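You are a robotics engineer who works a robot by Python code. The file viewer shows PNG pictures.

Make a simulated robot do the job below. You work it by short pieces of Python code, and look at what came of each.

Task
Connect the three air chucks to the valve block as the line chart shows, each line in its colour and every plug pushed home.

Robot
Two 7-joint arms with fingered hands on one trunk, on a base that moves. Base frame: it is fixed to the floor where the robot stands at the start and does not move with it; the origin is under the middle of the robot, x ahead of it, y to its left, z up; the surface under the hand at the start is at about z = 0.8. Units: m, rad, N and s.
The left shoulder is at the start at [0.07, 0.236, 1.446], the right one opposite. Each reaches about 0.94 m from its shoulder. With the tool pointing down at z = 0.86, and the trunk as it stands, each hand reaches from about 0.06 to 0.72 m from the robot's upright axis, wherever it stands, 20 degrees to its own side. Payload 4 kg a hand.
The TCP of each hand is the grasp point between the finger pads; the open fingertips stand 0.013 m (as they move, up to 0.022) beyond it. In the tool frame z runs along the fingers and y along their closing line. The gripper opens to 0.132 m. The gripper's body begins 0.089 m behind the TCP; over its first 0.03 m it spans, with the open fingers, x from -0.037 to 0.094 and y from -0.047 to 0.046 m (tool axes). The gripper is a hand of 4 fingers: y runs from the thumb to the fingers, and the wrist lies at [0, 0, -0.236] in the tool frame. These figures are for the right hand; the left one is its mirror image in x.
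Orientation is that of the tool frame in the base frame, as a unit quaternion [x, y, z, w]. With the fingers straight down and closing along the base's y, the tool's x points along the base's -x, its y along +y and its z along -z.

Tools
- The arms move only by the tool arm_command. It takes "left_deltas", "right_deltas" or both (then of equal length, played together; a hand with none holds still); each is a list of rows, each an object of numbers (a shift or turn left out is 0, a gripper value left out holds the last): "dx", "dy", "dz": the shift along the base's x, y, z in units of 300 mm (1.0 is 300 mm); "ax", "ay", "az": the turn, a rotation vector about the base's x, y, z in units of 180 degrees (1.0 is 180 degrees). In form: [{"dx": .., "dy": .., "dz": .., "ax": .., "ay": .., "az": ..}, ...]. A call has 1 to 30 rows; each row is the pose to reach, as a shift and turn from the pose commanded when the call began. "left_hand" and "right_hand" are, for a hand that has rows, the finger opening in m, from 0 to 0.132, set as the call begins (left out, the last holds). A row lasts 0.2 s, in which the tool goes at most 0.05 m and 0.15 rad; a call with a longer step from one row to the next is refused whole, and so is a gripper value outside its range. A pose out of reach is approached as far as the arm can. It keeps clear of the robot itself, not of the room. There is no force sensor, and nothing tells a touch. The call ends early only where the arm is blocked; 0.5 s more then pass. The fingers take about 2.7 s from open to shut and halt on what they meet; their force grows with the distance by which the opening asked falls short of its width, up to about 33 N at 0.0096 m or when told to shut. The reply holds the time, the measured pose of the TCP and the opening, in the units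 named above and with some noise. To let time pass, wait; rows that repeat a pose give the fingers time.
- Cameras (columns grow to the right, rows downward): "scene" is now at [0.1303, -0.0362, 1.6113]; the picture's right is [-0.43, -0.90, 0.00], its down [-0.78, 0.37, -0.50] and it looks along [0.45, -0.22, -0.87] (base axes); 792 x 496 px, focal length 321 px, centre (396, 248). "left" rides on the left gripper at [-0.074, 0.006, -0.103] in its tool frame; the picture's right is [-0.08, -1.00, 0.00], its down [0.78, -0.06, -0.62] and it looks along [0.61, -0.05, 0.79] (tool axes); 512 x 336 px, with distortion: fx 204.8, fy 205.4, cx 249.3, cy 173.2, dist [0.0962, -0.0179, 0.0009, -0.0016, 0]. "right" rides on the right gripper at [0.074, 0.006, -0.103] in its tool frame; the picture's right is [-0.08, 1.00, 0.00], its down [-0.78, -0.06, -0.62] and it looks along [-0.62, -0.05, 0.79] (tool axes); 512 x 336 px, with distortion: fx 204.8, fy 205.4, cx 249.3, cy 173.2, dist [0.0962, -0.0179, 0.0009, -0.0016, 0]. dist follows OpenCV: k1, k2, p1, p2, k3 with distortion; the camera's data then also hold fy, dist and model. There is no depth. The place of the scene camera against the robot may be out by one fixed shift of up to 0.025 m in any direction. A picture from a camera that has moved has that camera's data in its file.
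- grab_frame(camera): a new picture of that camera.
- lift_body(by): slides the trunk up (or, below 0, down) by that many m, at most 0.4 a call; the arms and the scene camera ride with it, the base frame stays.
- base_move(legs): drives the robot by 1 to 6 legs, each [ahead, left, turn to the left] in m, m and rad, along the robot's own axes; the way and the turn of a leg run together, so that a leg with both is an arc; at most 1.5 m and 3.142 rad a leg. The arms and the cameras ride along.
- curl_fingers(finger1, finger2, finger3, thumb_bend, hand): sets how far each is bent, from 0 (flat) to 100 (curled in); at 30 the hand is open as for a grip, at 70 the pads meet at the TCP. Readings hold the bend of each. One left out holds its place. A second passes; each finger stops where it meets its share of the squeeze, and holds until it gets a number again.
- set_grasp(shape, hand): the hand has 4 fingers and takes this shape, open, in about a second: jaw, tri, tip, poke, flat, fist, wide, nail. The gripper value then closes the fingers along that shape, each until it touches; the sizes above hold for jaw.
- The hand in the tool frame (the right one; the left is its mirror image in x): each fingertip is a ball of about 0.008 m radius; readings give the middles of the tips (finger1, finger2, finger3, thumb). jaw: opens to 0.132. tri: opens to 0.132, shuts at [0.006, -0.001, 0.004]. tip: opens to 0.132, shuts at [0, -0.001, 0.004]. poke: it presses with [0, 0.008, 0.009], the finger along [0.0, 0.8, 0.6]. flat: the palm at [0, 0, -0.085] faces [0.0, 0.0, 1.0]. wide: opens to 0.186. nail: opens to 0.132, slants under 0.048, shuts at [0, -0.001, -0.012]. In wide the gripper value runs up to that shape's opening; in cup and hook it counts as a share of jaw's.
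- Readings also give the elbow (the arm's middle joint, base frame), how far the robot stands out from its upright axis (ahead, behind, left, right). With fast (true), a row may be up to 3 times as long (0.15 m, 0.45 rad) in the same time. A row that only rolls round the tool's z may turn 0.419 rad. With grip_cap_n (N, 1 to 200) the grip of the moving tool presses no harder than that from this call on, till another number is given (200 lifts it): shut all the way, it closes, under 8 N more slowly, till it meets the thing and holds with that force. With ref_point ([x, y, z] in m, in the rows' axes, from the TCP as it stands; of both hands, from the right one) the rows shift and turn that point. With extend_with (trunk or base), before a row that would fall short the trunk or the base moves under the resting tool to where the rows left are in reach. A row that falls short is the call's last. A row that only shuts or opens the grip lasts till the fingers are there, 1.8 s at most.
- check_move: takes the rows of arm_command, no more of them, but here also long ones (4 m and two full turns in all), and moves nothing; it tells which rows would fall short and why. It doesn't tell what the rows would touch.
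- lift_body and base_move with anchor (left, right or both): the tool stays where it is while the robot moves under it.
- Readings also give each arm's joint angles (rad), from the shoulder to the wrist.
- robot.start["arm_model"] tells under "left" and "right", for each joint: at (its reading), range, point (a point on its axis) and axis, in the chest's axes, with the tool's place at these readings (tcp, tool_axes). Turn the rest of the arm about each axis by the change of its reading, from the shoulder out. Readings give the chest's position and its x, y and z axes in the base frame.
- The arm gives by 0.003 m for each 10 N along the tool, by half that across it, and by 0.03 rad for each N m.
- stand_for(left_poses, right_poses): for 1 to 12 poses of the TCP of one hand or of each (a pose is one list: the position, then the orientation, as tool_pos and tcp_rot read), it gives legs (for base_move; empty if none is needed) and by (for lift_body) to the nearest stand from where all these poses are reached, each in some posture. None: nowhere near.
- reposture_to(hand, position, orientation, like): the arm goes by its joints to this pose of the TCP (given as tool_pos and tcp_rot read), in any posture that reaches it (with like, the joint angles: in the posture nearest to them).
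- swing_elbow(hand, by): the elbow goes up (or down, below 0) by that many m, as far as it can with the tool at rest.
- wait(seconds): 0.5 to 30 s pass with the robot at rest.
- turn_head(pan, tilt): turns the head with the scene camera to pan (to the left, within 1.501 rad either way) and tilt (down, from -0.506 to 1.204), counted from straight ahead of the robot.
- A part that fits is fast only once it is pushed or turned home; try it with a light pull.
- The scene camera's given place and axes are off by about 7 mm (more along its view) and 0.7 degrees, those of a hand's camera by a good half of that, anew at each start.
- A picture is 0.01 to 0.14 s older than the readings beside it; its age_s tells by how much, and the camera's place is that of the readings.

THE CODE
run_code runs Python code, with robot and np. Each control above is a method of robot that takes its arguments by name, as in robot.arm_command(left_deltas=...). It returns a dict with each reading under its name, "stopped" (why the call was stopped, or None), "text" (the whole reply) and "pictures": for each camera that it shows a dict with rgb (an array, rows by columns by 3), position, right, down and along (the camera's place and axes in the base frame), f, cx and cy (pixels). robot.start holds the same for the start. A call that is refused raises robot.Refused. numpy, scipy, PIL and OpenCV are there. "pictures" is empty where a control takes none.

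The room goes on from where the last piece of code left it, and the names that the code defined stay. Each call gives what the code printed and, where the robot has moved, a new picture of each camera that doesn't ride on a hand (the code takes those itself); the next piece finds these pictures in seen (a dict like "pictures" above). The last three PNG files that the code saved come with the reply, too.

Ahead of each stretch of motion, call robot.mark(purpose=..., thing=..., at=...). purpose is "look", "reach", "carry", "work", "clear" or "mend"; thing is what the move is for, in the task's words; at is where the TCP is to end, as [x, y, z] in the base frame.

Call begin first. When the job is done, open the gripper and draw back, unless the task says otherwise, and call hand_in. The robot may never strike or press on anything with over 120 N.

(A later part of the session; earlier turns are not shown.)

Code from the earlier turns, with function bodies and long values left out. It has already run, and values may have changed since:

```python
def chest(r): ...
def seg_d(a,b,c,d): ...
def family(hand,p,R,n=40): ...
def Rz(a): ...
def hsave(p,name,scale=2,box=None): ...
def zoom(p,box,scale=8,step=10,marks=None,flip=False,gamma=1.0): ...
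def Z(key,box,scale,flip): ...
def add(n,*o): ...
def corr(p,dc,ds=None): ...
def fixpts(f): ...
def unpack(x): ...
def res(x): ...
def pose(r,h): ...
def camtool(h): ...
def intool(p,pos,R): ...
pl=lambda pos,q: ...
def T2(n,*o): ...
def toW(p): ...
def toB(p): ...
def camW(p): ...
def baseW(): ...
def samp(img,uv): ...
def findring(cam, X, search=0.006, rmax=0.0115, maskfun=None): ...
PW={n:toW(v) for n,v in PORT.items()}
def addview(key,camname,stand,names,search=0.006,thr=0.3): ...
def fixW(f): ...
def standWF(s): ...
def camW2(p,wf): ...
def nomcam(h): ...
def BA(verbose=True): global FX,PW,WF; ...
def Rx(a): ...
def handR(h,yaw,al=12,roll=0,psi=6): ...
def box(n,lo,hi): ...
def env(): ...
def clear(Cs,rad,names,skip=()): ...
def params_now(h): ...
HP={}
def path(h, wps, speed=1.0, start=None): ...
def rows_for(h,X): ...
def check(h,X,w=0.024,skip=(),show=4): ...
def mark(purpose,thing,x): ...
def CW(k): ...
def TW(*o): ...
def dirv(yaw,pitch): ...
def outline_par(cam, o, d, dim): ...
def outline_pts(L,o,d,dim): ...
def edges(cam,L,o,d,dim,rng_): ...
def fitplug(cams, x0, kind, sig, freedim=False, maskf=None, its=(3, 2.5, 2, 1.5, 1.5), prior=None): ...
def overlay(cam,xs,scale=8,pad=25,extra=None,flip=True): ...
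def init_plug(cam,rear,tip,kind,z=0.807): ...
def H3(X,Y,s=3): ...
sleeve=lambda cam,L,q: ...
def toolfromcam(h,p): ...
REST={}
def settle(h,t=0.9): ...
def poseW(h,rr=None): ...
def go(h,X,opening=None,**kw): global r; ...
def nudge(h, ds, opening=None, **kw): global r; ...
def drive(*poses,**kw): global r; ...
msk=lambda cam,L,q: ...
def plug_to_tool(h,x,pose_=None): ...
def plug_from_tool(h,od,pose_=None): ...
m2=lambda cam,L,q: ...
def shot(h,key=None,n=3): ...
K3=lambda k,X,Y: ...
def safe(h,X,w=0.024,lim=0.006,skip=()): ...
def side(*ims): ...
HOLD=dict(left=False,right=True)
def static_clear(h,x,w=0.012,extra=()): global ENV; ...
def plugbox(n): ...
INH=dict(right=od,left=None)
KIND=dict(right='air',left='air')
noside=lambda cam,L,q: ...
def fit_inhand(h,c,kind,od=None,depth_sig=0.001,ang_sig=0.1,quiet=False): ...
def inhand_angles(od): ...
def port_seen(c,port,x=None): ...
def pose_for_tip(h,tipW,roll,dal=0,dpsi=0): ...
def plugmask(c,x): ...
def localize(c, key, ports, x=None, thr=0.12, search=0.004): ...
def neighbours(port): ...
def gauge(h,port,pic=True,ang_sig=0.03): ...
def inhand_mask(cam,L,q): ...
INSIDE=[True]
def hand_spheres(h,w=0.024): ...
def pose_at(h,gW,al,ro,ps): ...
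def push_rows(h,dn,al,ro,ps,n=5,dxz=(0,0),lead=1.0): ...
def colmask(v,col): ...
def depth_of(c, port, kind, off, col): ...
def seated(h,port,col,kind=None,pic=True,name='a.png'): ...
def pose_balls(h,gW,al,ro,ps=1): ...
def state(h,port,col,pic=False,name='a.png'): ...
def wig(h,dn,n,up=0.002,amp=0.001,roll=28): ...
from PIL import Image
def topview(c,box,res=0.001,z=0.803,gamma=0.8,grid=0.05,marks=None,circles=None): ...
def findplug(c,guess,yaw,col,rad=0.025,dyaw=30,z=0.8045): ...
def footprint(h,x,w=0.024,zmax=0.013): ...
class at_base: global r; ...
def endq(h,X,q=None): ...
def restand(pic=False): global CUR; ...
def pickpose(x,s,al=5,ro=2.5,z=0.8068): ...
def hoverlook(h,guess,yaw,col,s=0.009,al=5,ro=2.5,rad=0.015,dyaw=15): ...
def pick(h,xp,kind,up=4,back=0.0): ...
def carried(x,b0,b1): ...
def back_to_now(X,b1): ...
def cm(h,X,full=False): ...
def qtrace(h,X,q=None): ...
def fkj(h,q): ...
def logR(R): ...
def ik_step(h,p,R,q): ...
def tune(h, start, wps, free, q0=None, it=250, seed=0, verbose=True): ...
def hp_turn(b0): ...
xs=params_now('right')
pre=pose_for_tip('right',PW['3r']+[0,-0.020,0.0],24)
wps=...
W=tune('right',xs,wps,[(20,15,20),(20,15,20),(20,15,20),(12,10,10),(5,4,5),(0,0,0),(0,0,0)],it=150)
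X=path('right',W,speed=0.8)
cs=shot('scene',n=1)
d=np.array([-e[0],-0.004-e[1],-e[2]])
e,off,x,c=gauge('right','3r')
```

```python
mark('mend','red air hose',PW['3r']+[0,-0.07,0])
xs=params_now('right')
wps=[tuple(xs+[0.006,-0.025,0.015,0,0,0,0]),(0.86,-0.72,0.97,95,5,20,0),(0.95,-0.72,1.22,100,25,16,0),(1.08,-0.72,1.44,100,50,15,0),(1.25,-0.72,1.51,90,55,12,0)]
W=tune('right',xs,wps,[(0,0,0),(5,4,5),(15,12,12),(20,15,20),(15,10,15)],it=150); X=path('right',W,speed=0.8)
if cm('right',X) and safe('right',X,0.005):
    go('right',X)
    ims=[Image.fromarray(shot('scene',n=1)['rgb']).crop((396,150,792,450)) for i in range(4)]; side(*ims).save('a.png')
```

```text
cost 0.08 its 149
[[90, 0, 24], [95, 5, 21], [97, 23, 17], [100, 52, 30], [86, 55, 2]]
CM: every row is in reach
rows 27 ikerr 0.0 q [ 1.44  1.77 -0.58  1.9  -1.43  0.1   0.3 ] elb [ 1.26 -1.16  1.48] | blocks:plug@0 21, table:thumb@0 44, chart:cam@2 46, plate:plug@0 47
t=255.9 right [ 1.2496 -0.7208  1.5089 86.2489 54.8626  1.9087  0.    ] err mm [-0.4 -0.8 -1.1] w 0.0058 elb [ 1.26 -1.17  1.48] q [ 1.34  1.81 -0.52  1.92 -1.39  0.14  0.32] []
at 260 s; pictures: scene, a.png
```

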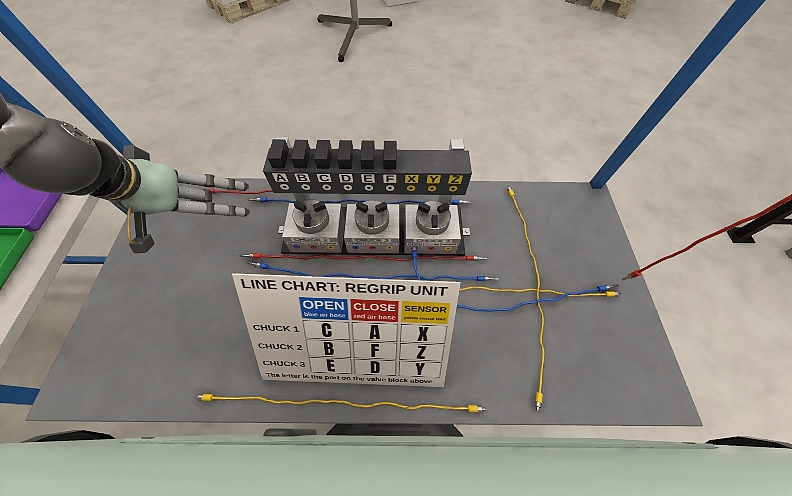

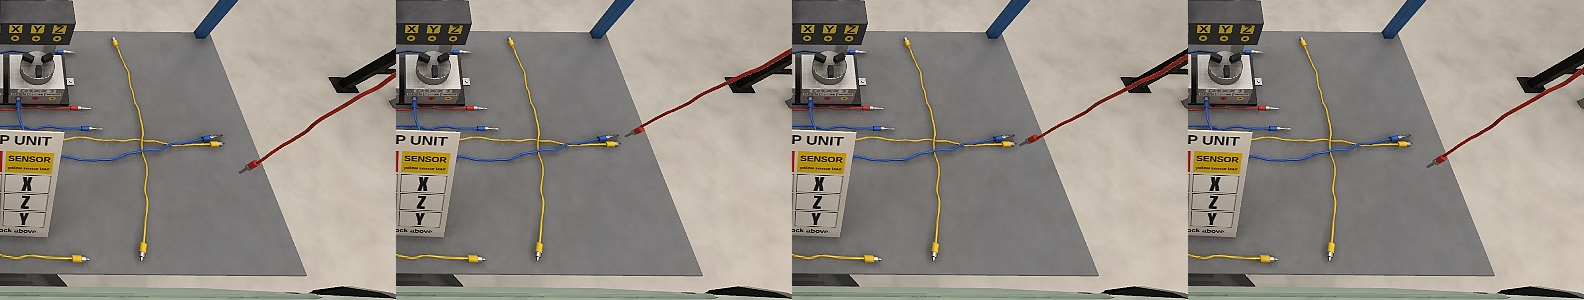

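```python
xs=params_now('right'); INH['right']=(np.array([0.0083,-0.0027,-0.0037]),np.array([-1,0,0.])); pre=pose_for_tip('right',PW['3r']+[0,-0.012,0.0],24)
wps=[(1.25,-0.75,1.43,92,52,5,0),(1.21,-0.73,1.32,105,42,10,0),(1.06,-0.69,1.12,122,15,14,0),(0.90,-0.70,0.95,112,3,18,0),tuple(pre+[0.012,-0.018,0.025,4,0,0,0]),tuple(pre)]
W=tune('right',xs,wps,[(10,10,15),(10,10,15),(8,8,10),(5,4,5),(0,0,0),(0,0,0)],it=120); X=path('right',W,speed=0.7)
if cm('right',X) and safe('right',X,0.008):
    go('right',X); e,off,x,c=gauge('right','3r',pic=False)
    cs=shot('scene',n=1); topview(cs,(0.6,1.4,-1.06,-0.3),0.001).save('b.png')
```

```text
cost 0.05 its 119
[[92, 53, 5], [103, 43, 9], [120, 17, 14], [112, 3, 18], [94, 0, 24], [90, 0, 24]]
CM: every row is in reach
rows 29 ikerr 0.0001 q [ 0.85  0.53 -1.39  1.26 -0.94 -0.14  0.49] elb [ 1.07 -0.87  1.24] | blocks:plug@28 12, plate:plug@28 35, table:thumb@28 35, chuck:f3@28 40
t=269.9 right [ 0.7773 -0.6731  0.8515 90.3901  0.5627 23.7578  0.    ] err mm [ 0.  -0.1  0.3] w 0.0054 elb [ 1.07 -0.87  1.24] q [ 0.84  0.55 -1.38  1.3  -0.93 -0.17  0.49] []
in hand: s 0.008 at [ 0.     -0.0025 -0.0035] alpha 0.2 psi -0.1 | yaw,pitch [90.4  0.4]
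rings ['3r', '3y'] offset mm [-0.4 -0.2  0.2] res 0.11
r129 tip-port mm [ -0.9 -12.    0.7]
at 271 s; pictures: scene, b.png
```

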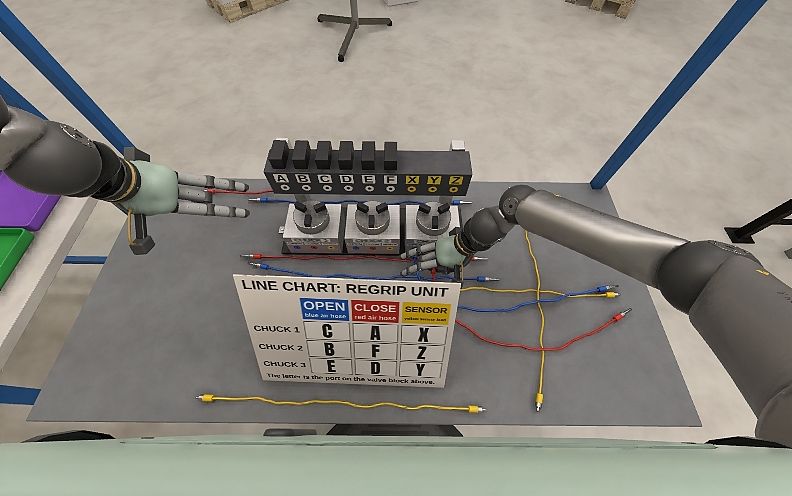

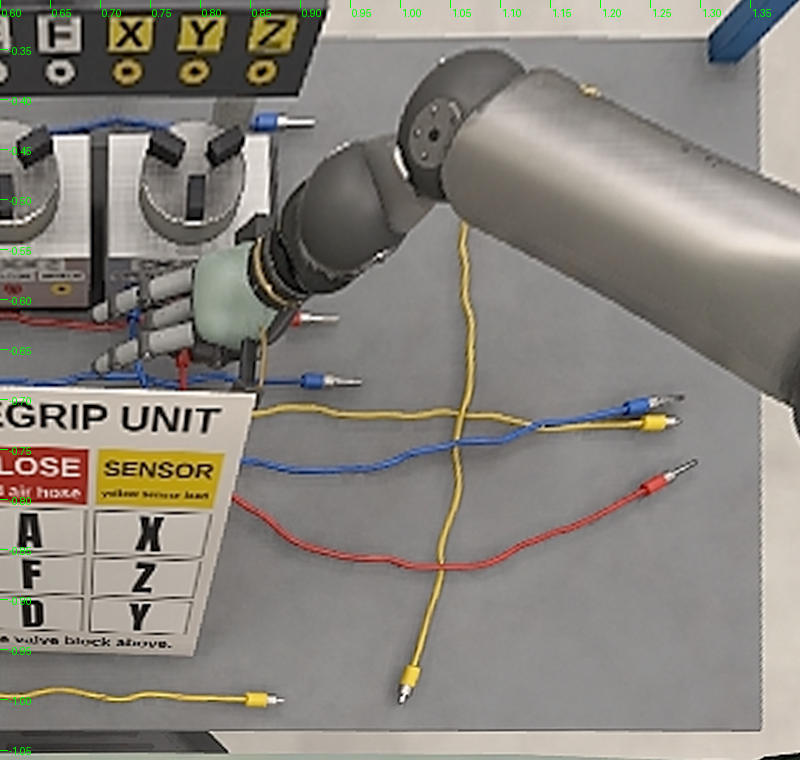

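```python
mark('work','red air hose',PW['3r']+[0,-0.035,0])
def slide(h,e,depth,step=0.0045):
    tot=depth-e[1]; n=int(np.ceil(tot/step)); ds=[np.array([-e[0]*min(1,(i+1)/2),tot*(i+1)/n,-e[2]*min(1,(i+1)/2)]) for i in range(n)]
    nudge(h,ds); INSIDE[0]=True
slide('right',e,0.0155); g,off,c=seated('right','3r','r')
x,od=fit_inhand('right',c,'air',od=INH['right'],ang_sig=0.03)
```

```text
t=272.4 right [ 0.7762 -0.647   0.8511 90.2899  0.2513 23.8565  0.    ] asked [ 0.9 27.5 -0.7] moved [-1.  26.2 -0.4] w 0.005 None []
rings ['3r', '3y'] offset mm [ 1.6 -0.4 -0.6] res 0.11
r130 3r gap mm 18.8 q 0.84 | G behind face [  0.6 -37.4  -0.5]
in hand: s 0.0093 at [ 0.     -0.0025 -0.0035] alpha -0.1 psi -0.5 | yaw,pitch [90.6  0.5]
at 272 s; pictures: scene, a.png
```

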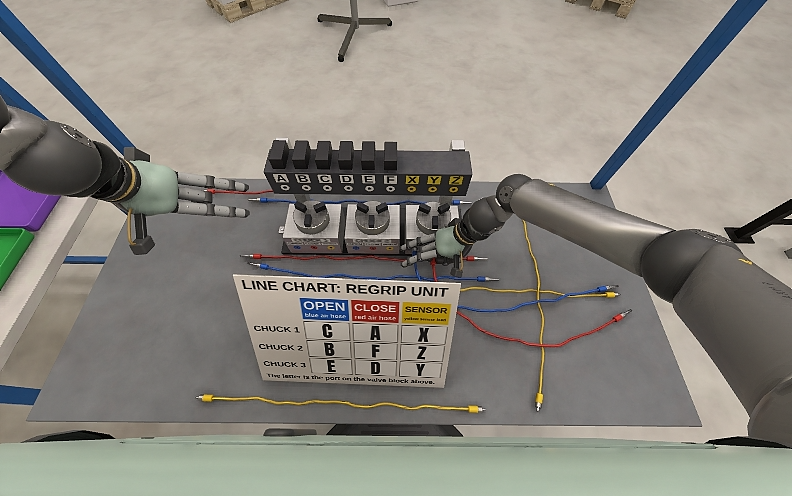

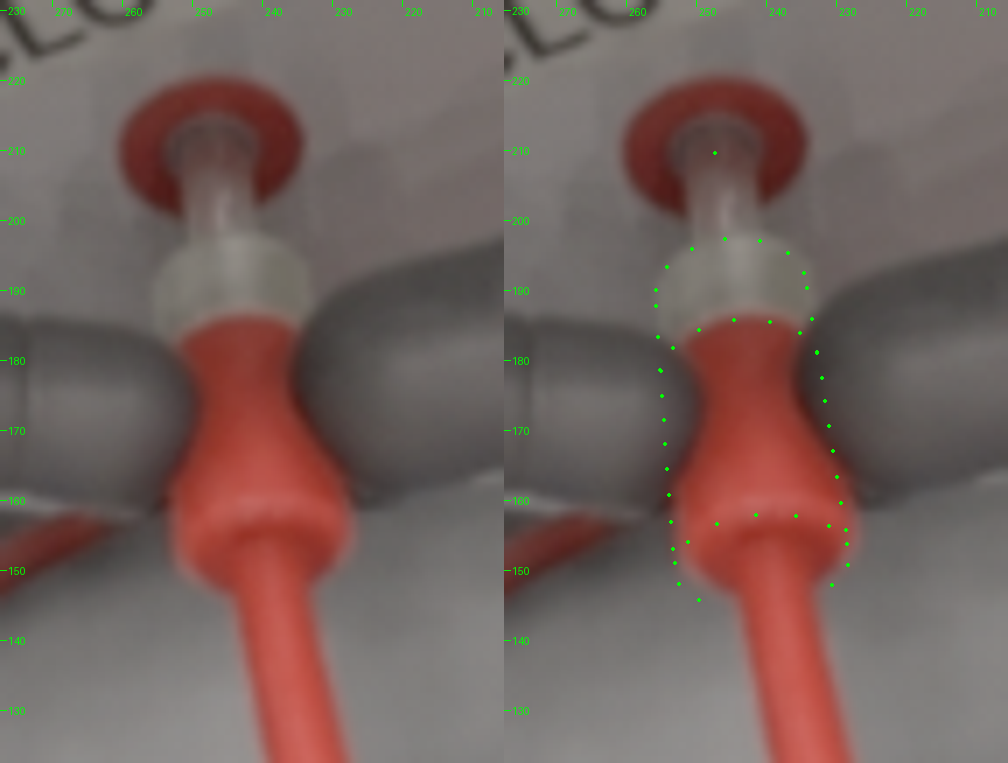

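```python
def regrip(h,port,g,off,al=8,ro=28,margin=0.0105):
    a=params_now(h); b=pose_balls(h,PW[port]-off+[0,-(g+0.029+margin),0],al,ro)
    m=a+(b-a)*0.6; m[1]=a[1]+(b[1]-a[1])*0.75; m[2]=a[2]+(b[2]-a[2])*0.35; m[0]=a[0]+(b[0]-a[0])*0.35
    X=np.array([a,a,a+(m-a)*0.45,m,m+(b-m)*0.8,b]); HOLD[h]=False
    go(h,X,opening=0.018,grip_cap_n=200)
    nudge(h,[[0,0,0]]*2,opening=0.002)
regrip('right','3r',g,off); g,G=state('right','3r','r',pic=True)
```

```text
t=275.5 right [ 0.7764 -0.6665  0.8456 89.6857  7.766  28.0425  1.    ] err mm [3.4 1.4 0.7] w 0.0184 elb [ 1.09 -0.9   1.23] q [ 0.75  0.61 -1.35  1.37 -0.73 -0.19  0.42] []
t=277.0 right [ 0.7762 -0.6666  0.8457 89.7322  7.7694 28.0412  1.    ] asked [0 0 0] moved [-0.3 -0.1  0.1] w 0.0 None []
rings ['2r', '2y', '3r', '3y'] offset mm [ 0.1 -0.3 -0.9] res 0.23
r131 3r gap mm 21.0 q 0.64 | G behind face [ -1.5 -55.9  -6. ]
   balls [  1.6 -56.9   0.5] in hand axes y,up [-0.4  1.2] [-0.0005, 0.0057, -0.0117] [0.0003, -0.0114, -0.012]
at 277 s; pictures: scene, a.png
```

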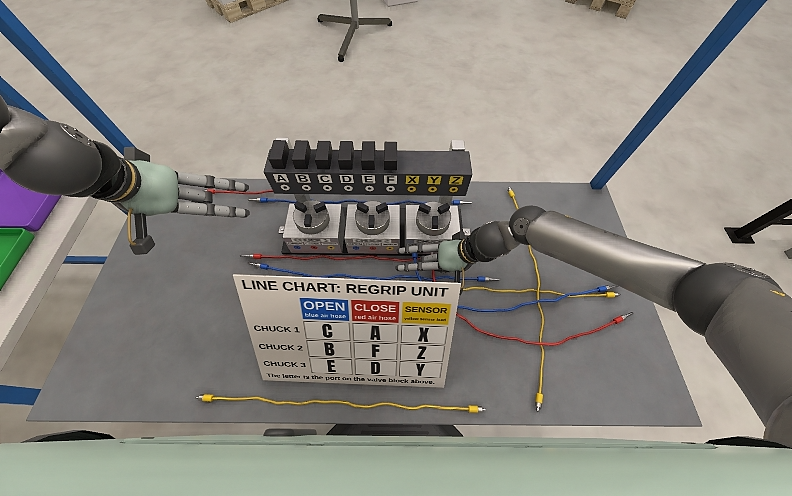

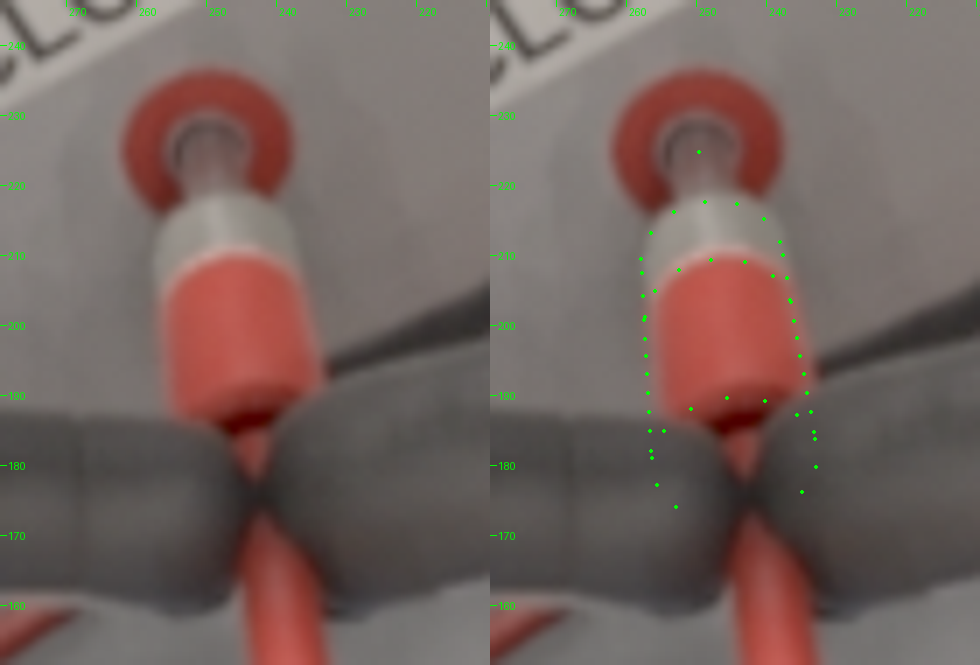

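```python
def wig(h,dn,n,up=0.002,amp=0.001,roll=28,du=0.0):
    R_=handR(h,90,8,roll,1); ey=R_[:,1]*[1,0,1]; ez=-R_[:,2]*[1,0,1]; o=[]
    pat=[(0,1),(1,0),(0,-1),(-1,0)]
    for i in range(n):
        t=(i+1)/n; a,b=pat[i%4] if i<n-1 else (0,0)
        o.append(np.array([du*min(1,t*2),dn*t,up*min(1,t*2)])+amp*(a*ey+b*ez))
    return o
nudge('right',wig('right',0.024,10,up=0.001,du=-0.0012)); g,G=state('right','3r','r',pic=True)
```

```text
t=279.5 right [ 0.7743 -0.6483  0.8438 89.9699  7.8053 27.8692  1.    ] asked [-1.2 24.   1. ] moved [-1.8 18.3 -1.9] w 0.0 None []
rings ['2y', '3r', '3y'] offset mm [ 1.1 -0.5  0.8] res 0.15
r132 3r gap mm 3.8 q 0.54 | G behind face [ -2.2 -37.8  -6.2]
   balls [  0.8 -38.8   0.4] in hand axes y,up [0.1 0.7] [-0.0004, 0.0065, -0.0116] [-0.0005, -0.0098, -0.0131]
at 280 s; pictures: scene, a.png
```

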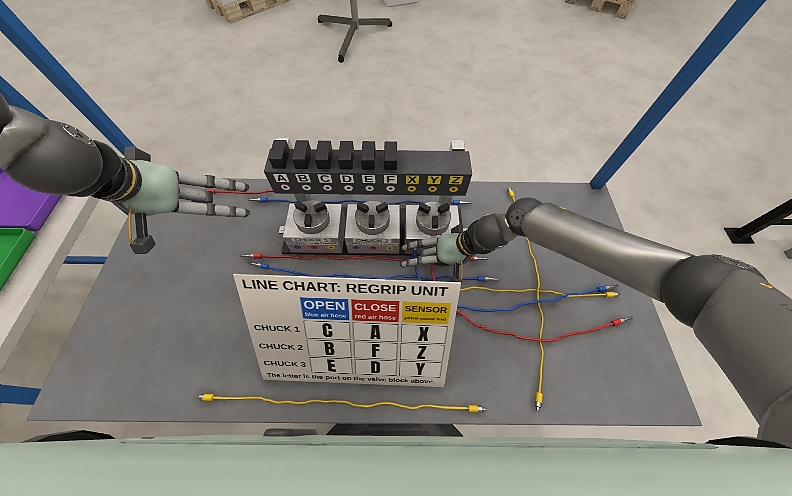

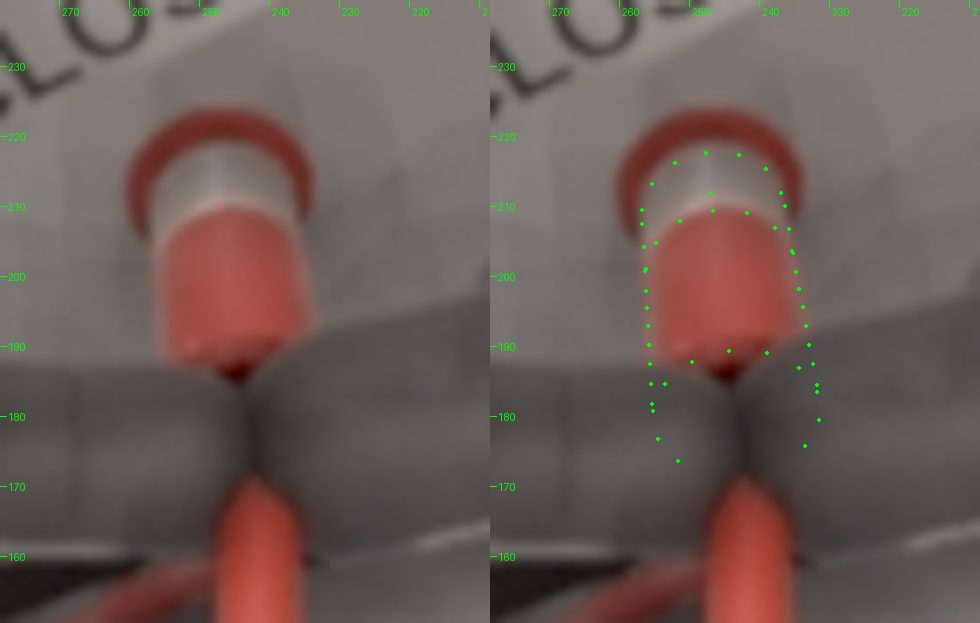

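```python
nudge('right',wig('right',0.0042,5,up=0.001)); g,G=state('right','3r','r',pic=True)
```

```text
t=280.7 right [ 0.7756 -0.6458  0.8449 89.9894  7.8239 27.8736  1.    ] asked [0.  4.2 1. ] moved [1.3 2.6 1.1] w 0.0 None []
rings ['2y', '3r', '3y'] offset mm [-0.4 -1.  -0.1] res 0.17
r133 3r gap mm 1.6 q 0.59 | G behind face [ -2.5 -35.7  -5.9]
   balls [  0.5 -36.7   0.6] in hand axes y,up [0.5 0.8] [-0.0004, 0.0065, -0.0116] [-0.0005, -0.0098, -0.0131]
at 281 s; pictures: scene, a.png
```

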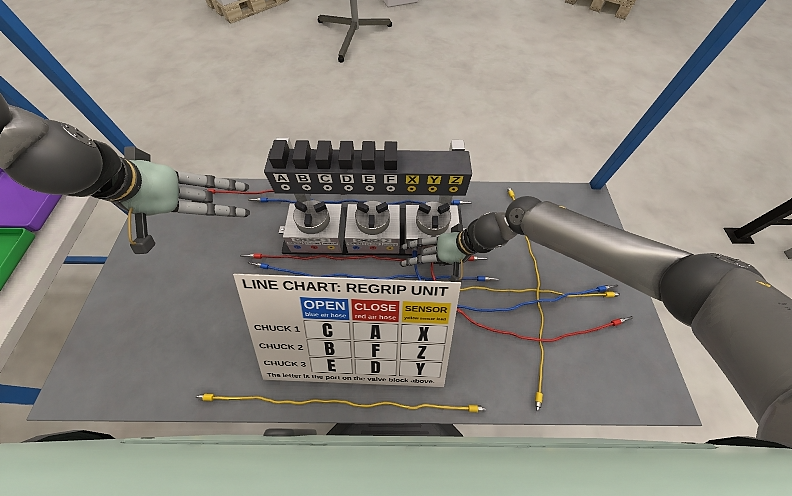

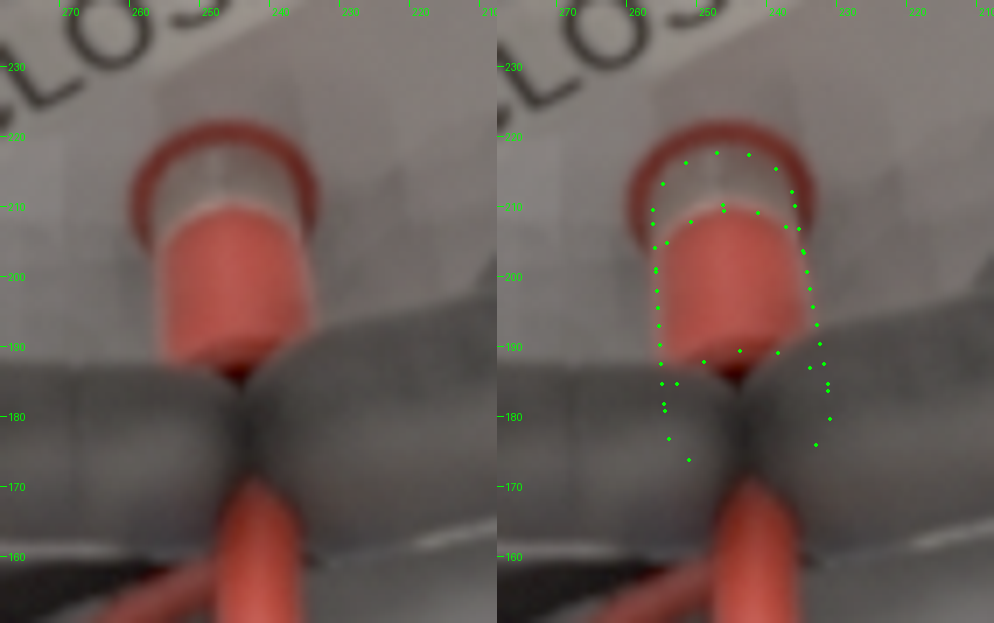

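```python
nudge('right',wig('right',0.0025,3,up=0.0005,amp=0.0007)); g,G=state('right','3r','r',pic=True)
```

```text
t=281.4 right [ 0.7755 -0.6456  0.8451 89.9418  7.7174 27.8255  1.    ] asked [0.  2.5 0.5] moved [-0.1  0.2  0.1] w 0.0 None []
rings ['2y', '3r', '3y'] offset mm [-0.4 -0.9 -0.2] res 0.23
r134 3r gap mm 1.6 q 0.57 | G behind face [ -2.6 -35.5  -5.9]
   balls [  0.5 -36.5   0.7] in hand axes y,up [0.5 0.8] [-0.0004, 0.0065, -0.0116] [-0.0005, -0.0098, -0.0131]
at 281 s; pictures: scene, a.png
```

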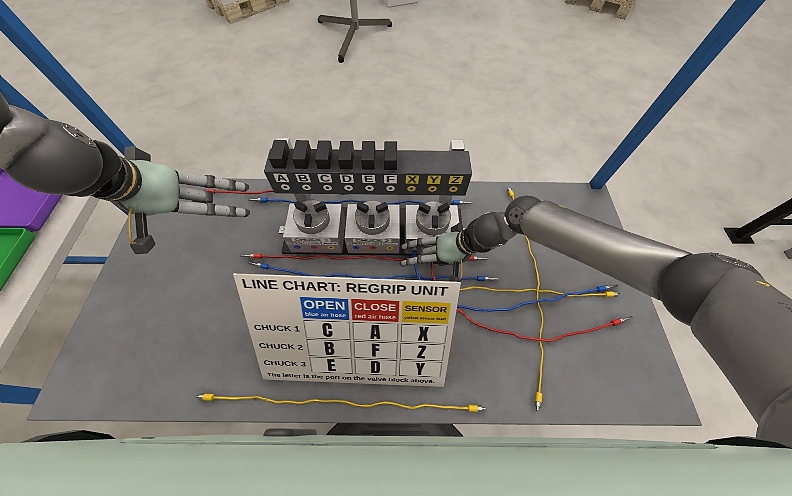

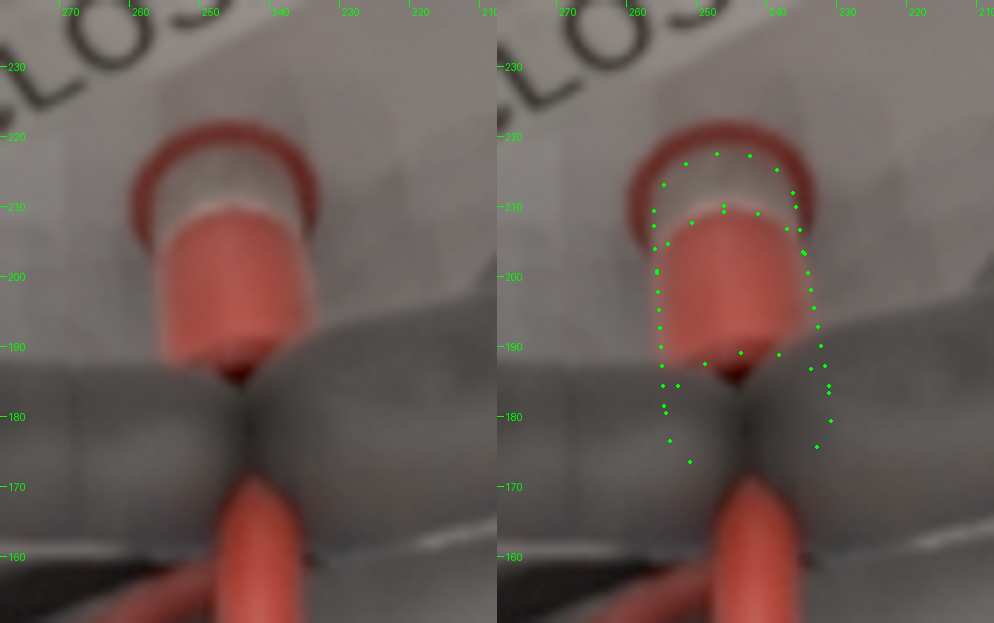

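```python
nudge('right',[[0,-0.005,-0.001],[0,-0.010,-0.002],[0,-0.0135,-0.002]],opening=0.0,grip_cap_n=5); g,G=state('right','3r','r',pic=True)
```

```text
t=282.5 right [ 0.7756 -0.6484  0.8454 89.9398  8.0624 27.8296  1.    ] asked [  0.  -13.5  -2. ] moved [ 0.1 -2.9  0.4] w 0.0 None []
rings ['2y', '3r', '3y'] offset mm [-0.3 -0.1  0.5] res 0.11
r135 3r gap mm 1.8 q 0.57 | G behind face [ -2.4 -37.5  -4.8]
   balls [  0.7 -38.6   1.7] in hand axes y,up [0.9 1.8] [-0.0006, 0.006, -0.0105] [-0.0002, -0.0113, -0.0125]
at 282 s; pictures: scene, a.png
```

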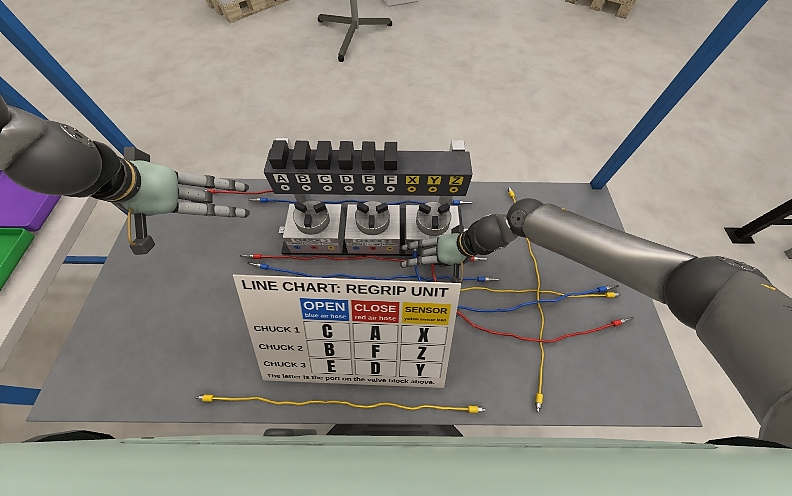

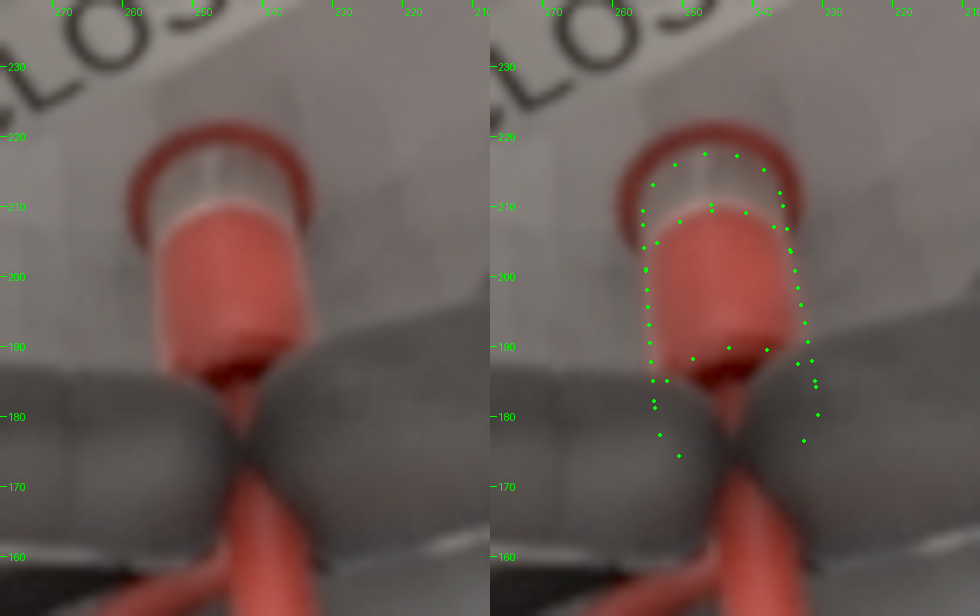

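```python
DONE={'3b','3r'}
def leave(h,wps,speed=1.0,hold=2):
    a=params_now(h); s=1 if h=='right' else -1; ro=np.radians(a[5]); upv=np.array([s*np.sin(ro),0,np.cos(ro)])
    w1=a.copy(); w1[:3]+=upv*0.035+[0,-0.006,0]
    X=path(h,[w1]+list(wps),speed); return np.vstack([[a]*hold,X])
def predrive(x,b1): return back_to_now([x],b1)[0]
HOLD['right']=False; INSIDE[0]=False; INH['right']=None
B1_=(0.78,-1.10,110); tgt=predrive((1.05,-0.47,0.96,100,10,3,0),B1_); print(tgt)
X=leave('right',[(0.90,-0.69,0.97,88,8,20,0),tgt]); q1=endq('right',X)
with at_base(*B1_,q={'right':q1}):
    print(np.round(params_now('left'),2))
    Xp=path('right',[(1.035,-0.392,0.852,100,8,3,0),(1.035,-0.392,0.807,100,8,3,0)],start=(1.05,-0.47,0.96,100,10,3,0)); check('right',Xp,skip=('table',))
ok=cm('right',np.vstack([X,back_to_now(Xp,B1_)]))
if ok and safe('right',X,lim=0.002):
    mark('clear','red air hose',tgt); go('right',X,opening=0.024)
    mark('reach','yellow sensor lead',np.array([1.035,-0.392,0.81]))
    b0=baseW(); drive(B1_); hp_turn(b0); restand(); r=robot.turn_head(pan=-0.35,tilt=1.05); REST.clear()
    c=shot('right'); x=findplug(c,np.array([1.047,-0.40]),100,'y',0.025)
    cs=shot('scene',n=1); topview(cs,(0.6,1.4,-1.06,-0.3),0.001).save('b.png')
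```

```text
[ 1.1513 -0.6806  0.96   79.7744 10.      3.      0.    ]
[  0.26  -0.78   1.15 120.54  24.83   0.22   6.  ]
rows 6 ikerr 0.0002 q [ 0.91  0.62 -1.41  0.47 -0.85  0.04 -0.02] elb [ 1.06 -0.67  1.26] | plate:f1@4 86, blocks:f1@1 121, postR:f1@1 133, bar:f1@0 145
CM: every row is in reach
rows 14 ikerr 0.0001 q [ 0.89  1.21 -1.27  1.55 -1.04 -0.24  0.4 ] elb [ 1.23 -0.99  1.36] | blocks:f3@0 7, chuck:f3@0 22, table:thumb@0 23, plate:thumb@0 32
t=287.3 right [ 1.1507 -0.6802  0.9591 79.5173  9.8309  3.2015  0.    ] err mm [-0.6  0.4 -0.9] w 0.0243 elb [ 1.23 -0.99  1.36] q [ 0.87  1.22 -1.24  1.57 -1.04 -0.24  0.41] []
base [ 0.7806 -1.0992  1.9214] None
plug [ 1.0469 -0.3968  0.8044] yaw 98.7 | coarse [ 1.046  -0.3935] 100 score 10.6 sd [0.29 0.46]
at 291 s; pictures: scene, b.png
```

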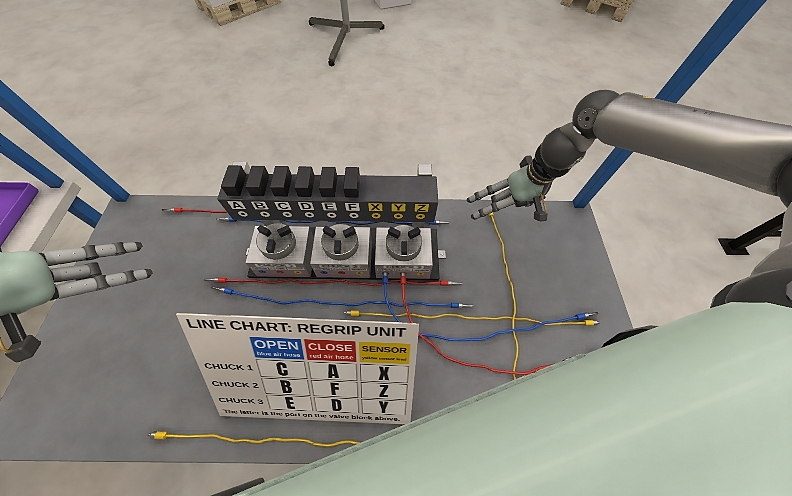

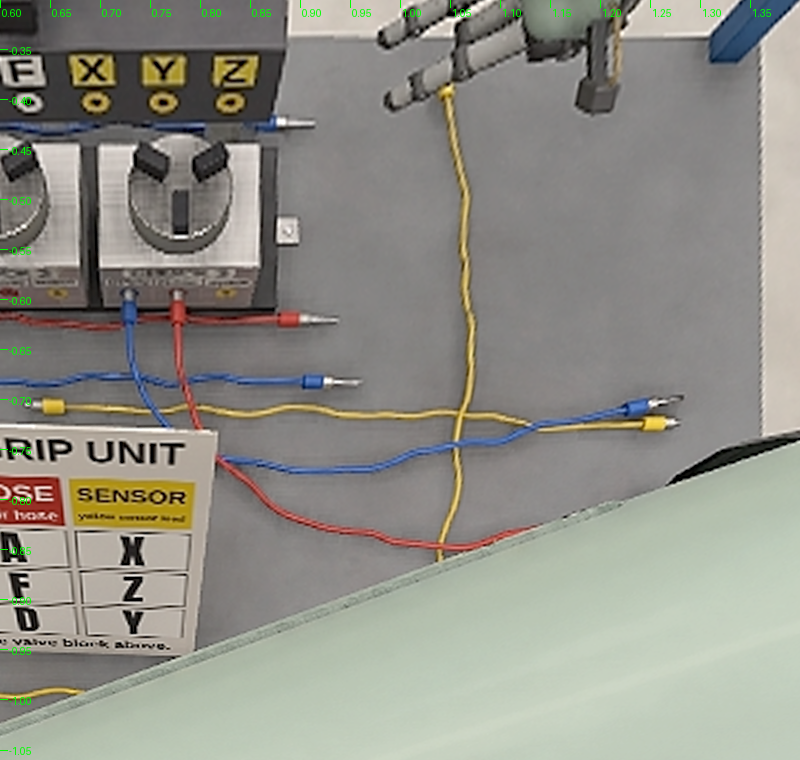

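```python
def hover(h,x,col,s,via=(),al=6,ro=2.5,z=0.848,speed=1.0,skip=()):
    xp=pickpose(x,s,al,ro); xp[3]=(xp[3]-(via[-1][3] if len(via) else HP[h][0])+180)%360-180+(via[-1][3] if len(via) else HP[h][0]); hv=xp.copy(); hv[2]=z
    X=path(h,list(via)+[hv],speed)
    if not(cm(h,np.vstack([X,[xp]])) and safe(h,X,skip=skip)): return None,None
    go(h,X); return hoverlook(h,x[:2],np.degrees(x[3]),col,s,al,ro)
x,xp=hover('right',x,'y',0.0065,al=7,ro=3)
```

```text
CM: every row is in reach
rows 5 ikerr 0.0001 q [ 0.93  0.76 -1.35  0.68 -0.95 -0.06  0.04] elb [ 1.1  -0.67  1.29] | table:thumb@4 41, plate:f1@4 83, blocks:f1@1 99, postR:f3@0 109
t=292.2 right [ 1.0442 -0.3914  0.8493 98.9449  7.2498  2.9917  0.    ] err mm [-1.8 -1.   1.3] w 0.0243 elb [ 1.11 -0.67  1.28] q [ 0.91  0.78 -1.32  0.74 -0.94 -0.08  0.05] []
plug [ 1.0455 -0.3964  0.8043] yaw 100.8 | coarse [ 1.0454 -0.3953] 104 score 12.0 sd [0.16 0.4 ]
pick [  1.0443  -0.39     0.8068 100.8462   7.       3.       0.    ] now [ 1.0442 -0.3914  0.8493 98.9449  7.2498  2.9917  0.    ]
at 292 s; pictures: scene, a.png
```

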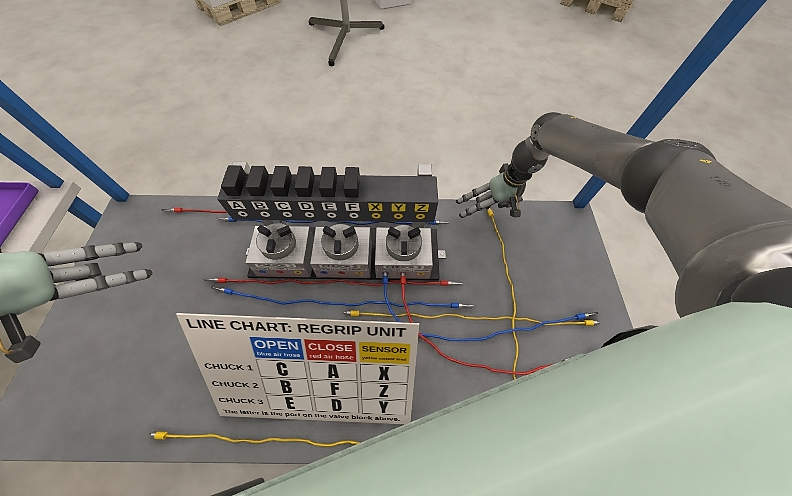

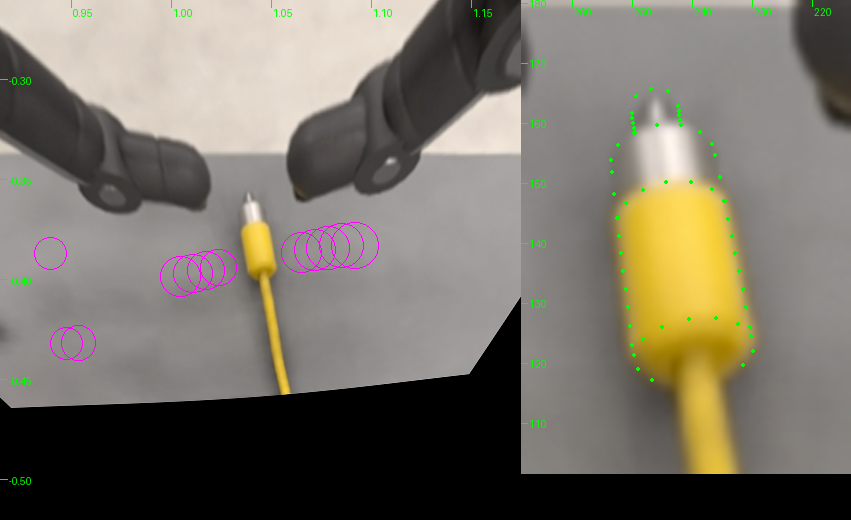

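```python
def pick(h,xp,kind,up=4,back=0.0,z=0.8062):
    xp=xp.copy(); xp[2]=z; X=path(h,[xp],speed=0.5); go(h,X)
    nudge(h,[[0,0,0]]*3,opening=0.0,grip_cap_n=5); w=r[h+'_grip_width']
    if w<0.004:
        c=shot(h,h[0]+'_in'); hsave(c,'a.png'); print('EMPTY?',r[h+'_fingertips']); return
    d=-dirv(np.radians(xp[3]),0)*back
    nudge(h,[np.array([0,0,0.008*i])+d*i/up for i in range(1,up+1)],opening=0.0,grip_cap_n=5)
    KIND[h]=kind; INSIDE[0]=False; c=shot(h,h[0]+'_in'); x,od=fit_inhand(h,c,kind); INH[h]=od; HOLD[h]=r[h+'_grip_width']>0.003
    side(Image.fromarray(c['rgb']).rotate(180),overlay(c,[x],4,15)).save('a.png'); print(r[h+'_fingertips'],r[h+'_bend'])
pick('right',xp,'sen')
```

```text
t=293.5 right [  1.0451  -0.3879   0.8066 100.6976   6.5332   2.6184   0.    ] err mm [0.8 2.1 0.4] w 0.0253 elb [ 1.02 -0.66  1.26] q [ 0.95  0.51 -1.58  0.22 -0.86  0.22 -0.04] []
t=294.8 right [  1.0443  -0.3848   0.8063 100.762    6.6737   2.8846   0.    ] asked [0 0 0] moved [-0.8  3.1 -0.3] w 0.0128 None []
t=296.1 right [  1.0458  -0.3888   0.8366 100.6448   6.7897   3.0758   0.    ] asked [ 0.  0. 32.] moved [ 1.5 -4.  30.4] w 0.0095 None []
in hand: s 0.008 at [ 0.     -0.0022 -0.0036] alpha 2.0 psi -0.8 | yaw,pitch [101.2   4.8]
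[[0.0232, 0.0884, -0.0011], [-0.0003, 0.011, -0.0112], [-0.0225, 0.0914, -0.0033], [0.0004, -0.0154, -0.0135]] [16.0, 73.0, 13.0, 56.0]
at 296 s; pictures: scene, a.png
```

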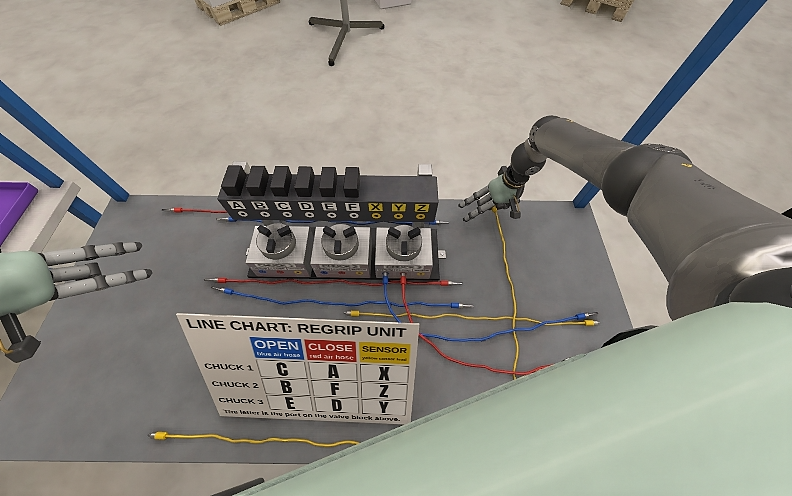

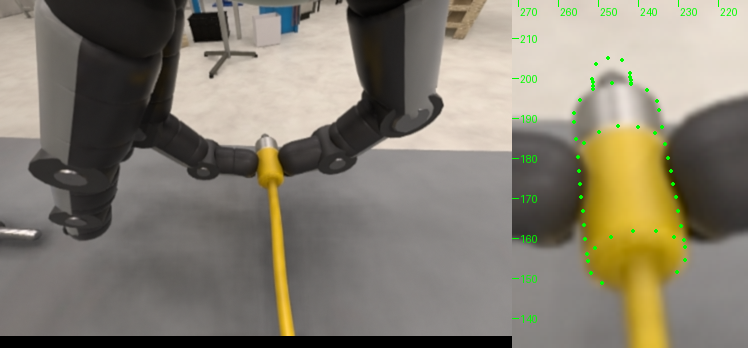

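```python
mark('carry','yellow sensor lead',PW['3y']+[0,-0.045,0])
INH['right']=(np.array([0.008,-0.0026,-0.0036]),np.array([-1,0,0.]))
xs=params_now('right')
wps=[(1.05,-0.41,0.95,100,12,3,0),(1.07,-0.45,1.15,100,28,5,0),(1.15,-0.49,1.36,95,45,5,0),(1.27,-0.49,1.47,90,52,5,0)]
W=tune('right',xs,wps,[(5,5,5),(12,10,12),(20,12,20),(20,10,20)],it=120); X=path('right',W,speed=0.7)
if cm('right',X) and safe('right',X,0.008,lim=0.015):
    go('right',X,opening=0.0,grip_cap_n=15)
    c=shot('right','y_up'); cs=shot('scene',n=1); x,od=fit_inhand('right',c,'sen',od=INH['right'],ang_sig=0.03)
    side(zoom(c,(215,135,275,215),8,flip=True),topview(cs,(0.7,1.4,-1.0,-0.33),0.001)).save('a.png')
```

```text
cost 0.04 its 119
[[100, 12, 3], [100, 28, 4], [95, 45, 6], [90, 52, 4]]
CM: every row is in reach
rows 24 ikerr 0.0001 q [ 1.1   2.17 -0.71  1.9  -1.    0.19  0.43] elb [ 1.31 -0.99  1.55] | table:plug@0 42, sign:plug@18 93, plate:f1@0 94, upR:plug@23 111
t=301.5 right [ 1.2692 -0.49    1.4691 89.8571 52.1565  3.3652  0.    ] err mm [-0.8 -0.  -0.9] w 0.0076 elb [ 1.31 -0.99  1.54] q [ 1.13  2.17 -0.71  1.91 -1.02  0.18  0.43] []
in hand: s 0.0079 at [ 0.     -0.0021 -0.0038] alpha 2.3 psi 1.8 | yaw,pitch [83.1 49.6]
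at 305 s; pictures: scene, a.png
```

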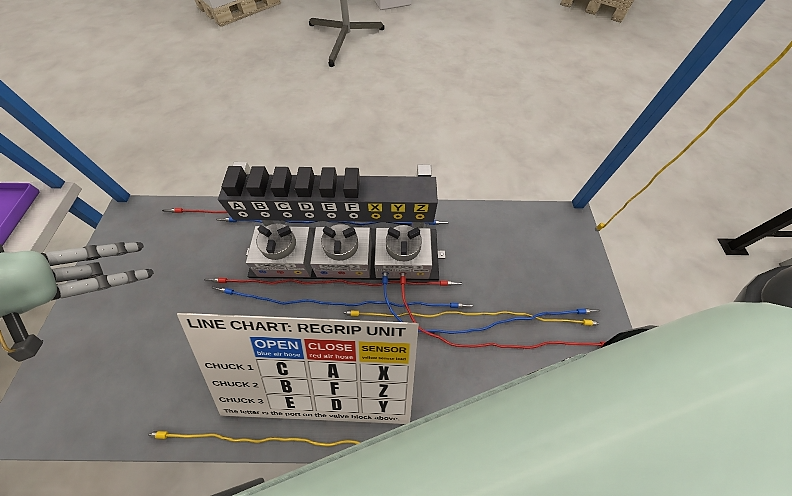

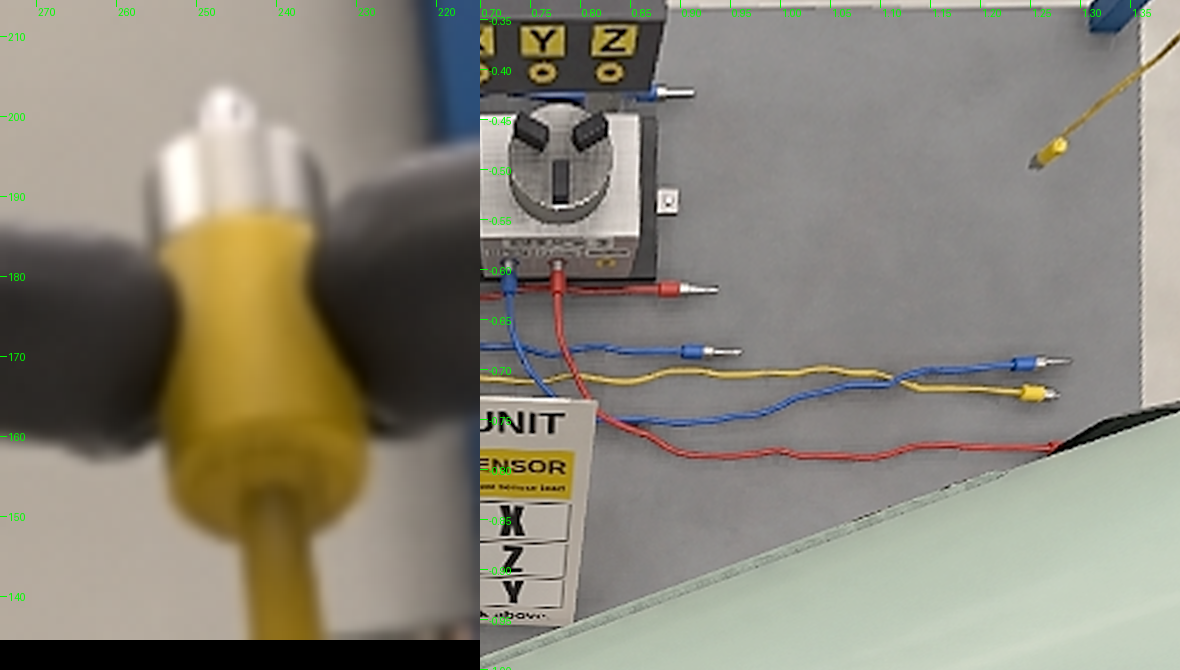

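```python
INH['right']=(np.array([0.0079,-0.0024,-0.0037]),np.array([-1,0,0.]))
xs=params_now('right'); pre=pose_for_tip('right',PW['3y']+[0,-0.012,0.0],34)
wps=[(1.27,-0.47,1.40,95,50,5,0),(1.22,-0.47,1.29,108,40,10,0),(1.09,-0.52,1.10,128,15,14,0),(0.95,-0.64,0.94,118,3,22,0),tuple(pre+[0.015,-0.016,0.025,5,0,-2,0]),tuple(pre)]
W=tune('right',xs,wps,[(10,10,15),(10,10,15),(8,8,10),(5,4,5),(0,0,0),(0,0,0)],it=100); X=path('right',W,speed=0.75)
if cm('right',X) and safe('right',X,0.008,lim=0.006):
    go('right',X); r=robot.curl_fingers(finger3=0,hand='right'); REST.clear(); print(r['right_fingertips'],r['right_grip_width'])
    e,off,x,c=gauge('right','3y')
```

```text
cost 0.04 its 99
[[95, 50, 5], [107, 40, 10], [127, 15, 12], [118, 3, 22], [95, 0, 32], [90, 0, 34]]
CM: every row is in reach
rows 27 ikerr 0.0 q [ 0.44  1.   -1.24  1.7  -0.52 -0.12  0.6 ] elb [ 1.2  -0.76  1.26] | blocks:f3@26 10, chuck:f3@26 20, table:thumb@26 29, jaw:f3@26 32
t=315.6 right [ 0.8253 -0.6532  0.8523 90.0219  0.0745 34.1507  0.    ] err mm [ 0.6 -0.1  1.5] w 0.0071 elb [ 1.21 -0.77  1.26] q [ 0.42  1.01 -1.22  1.73 -0.52 -0.13  0.59] []
[[0.0227, 0.078, 0.0042], [0.0001, 0.01, -0.0107], [-0.023, 0.099, -0.0099], [-0.0001, -0.014, -0.0133]] 0.0812
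in hand: s 0.0089 at [ 0.     -0.0022 -0.0037] alpha 1.7 psi 0.7 | yaw,pitch [90.4 -1.7]
rings ['3y'] offset mm [ 1.  -0.2 -0.7] res 0.01
r136 tip-port mm [  1.1 -13.4   0.1]
at 317 s; pictures: scene, a.png
```

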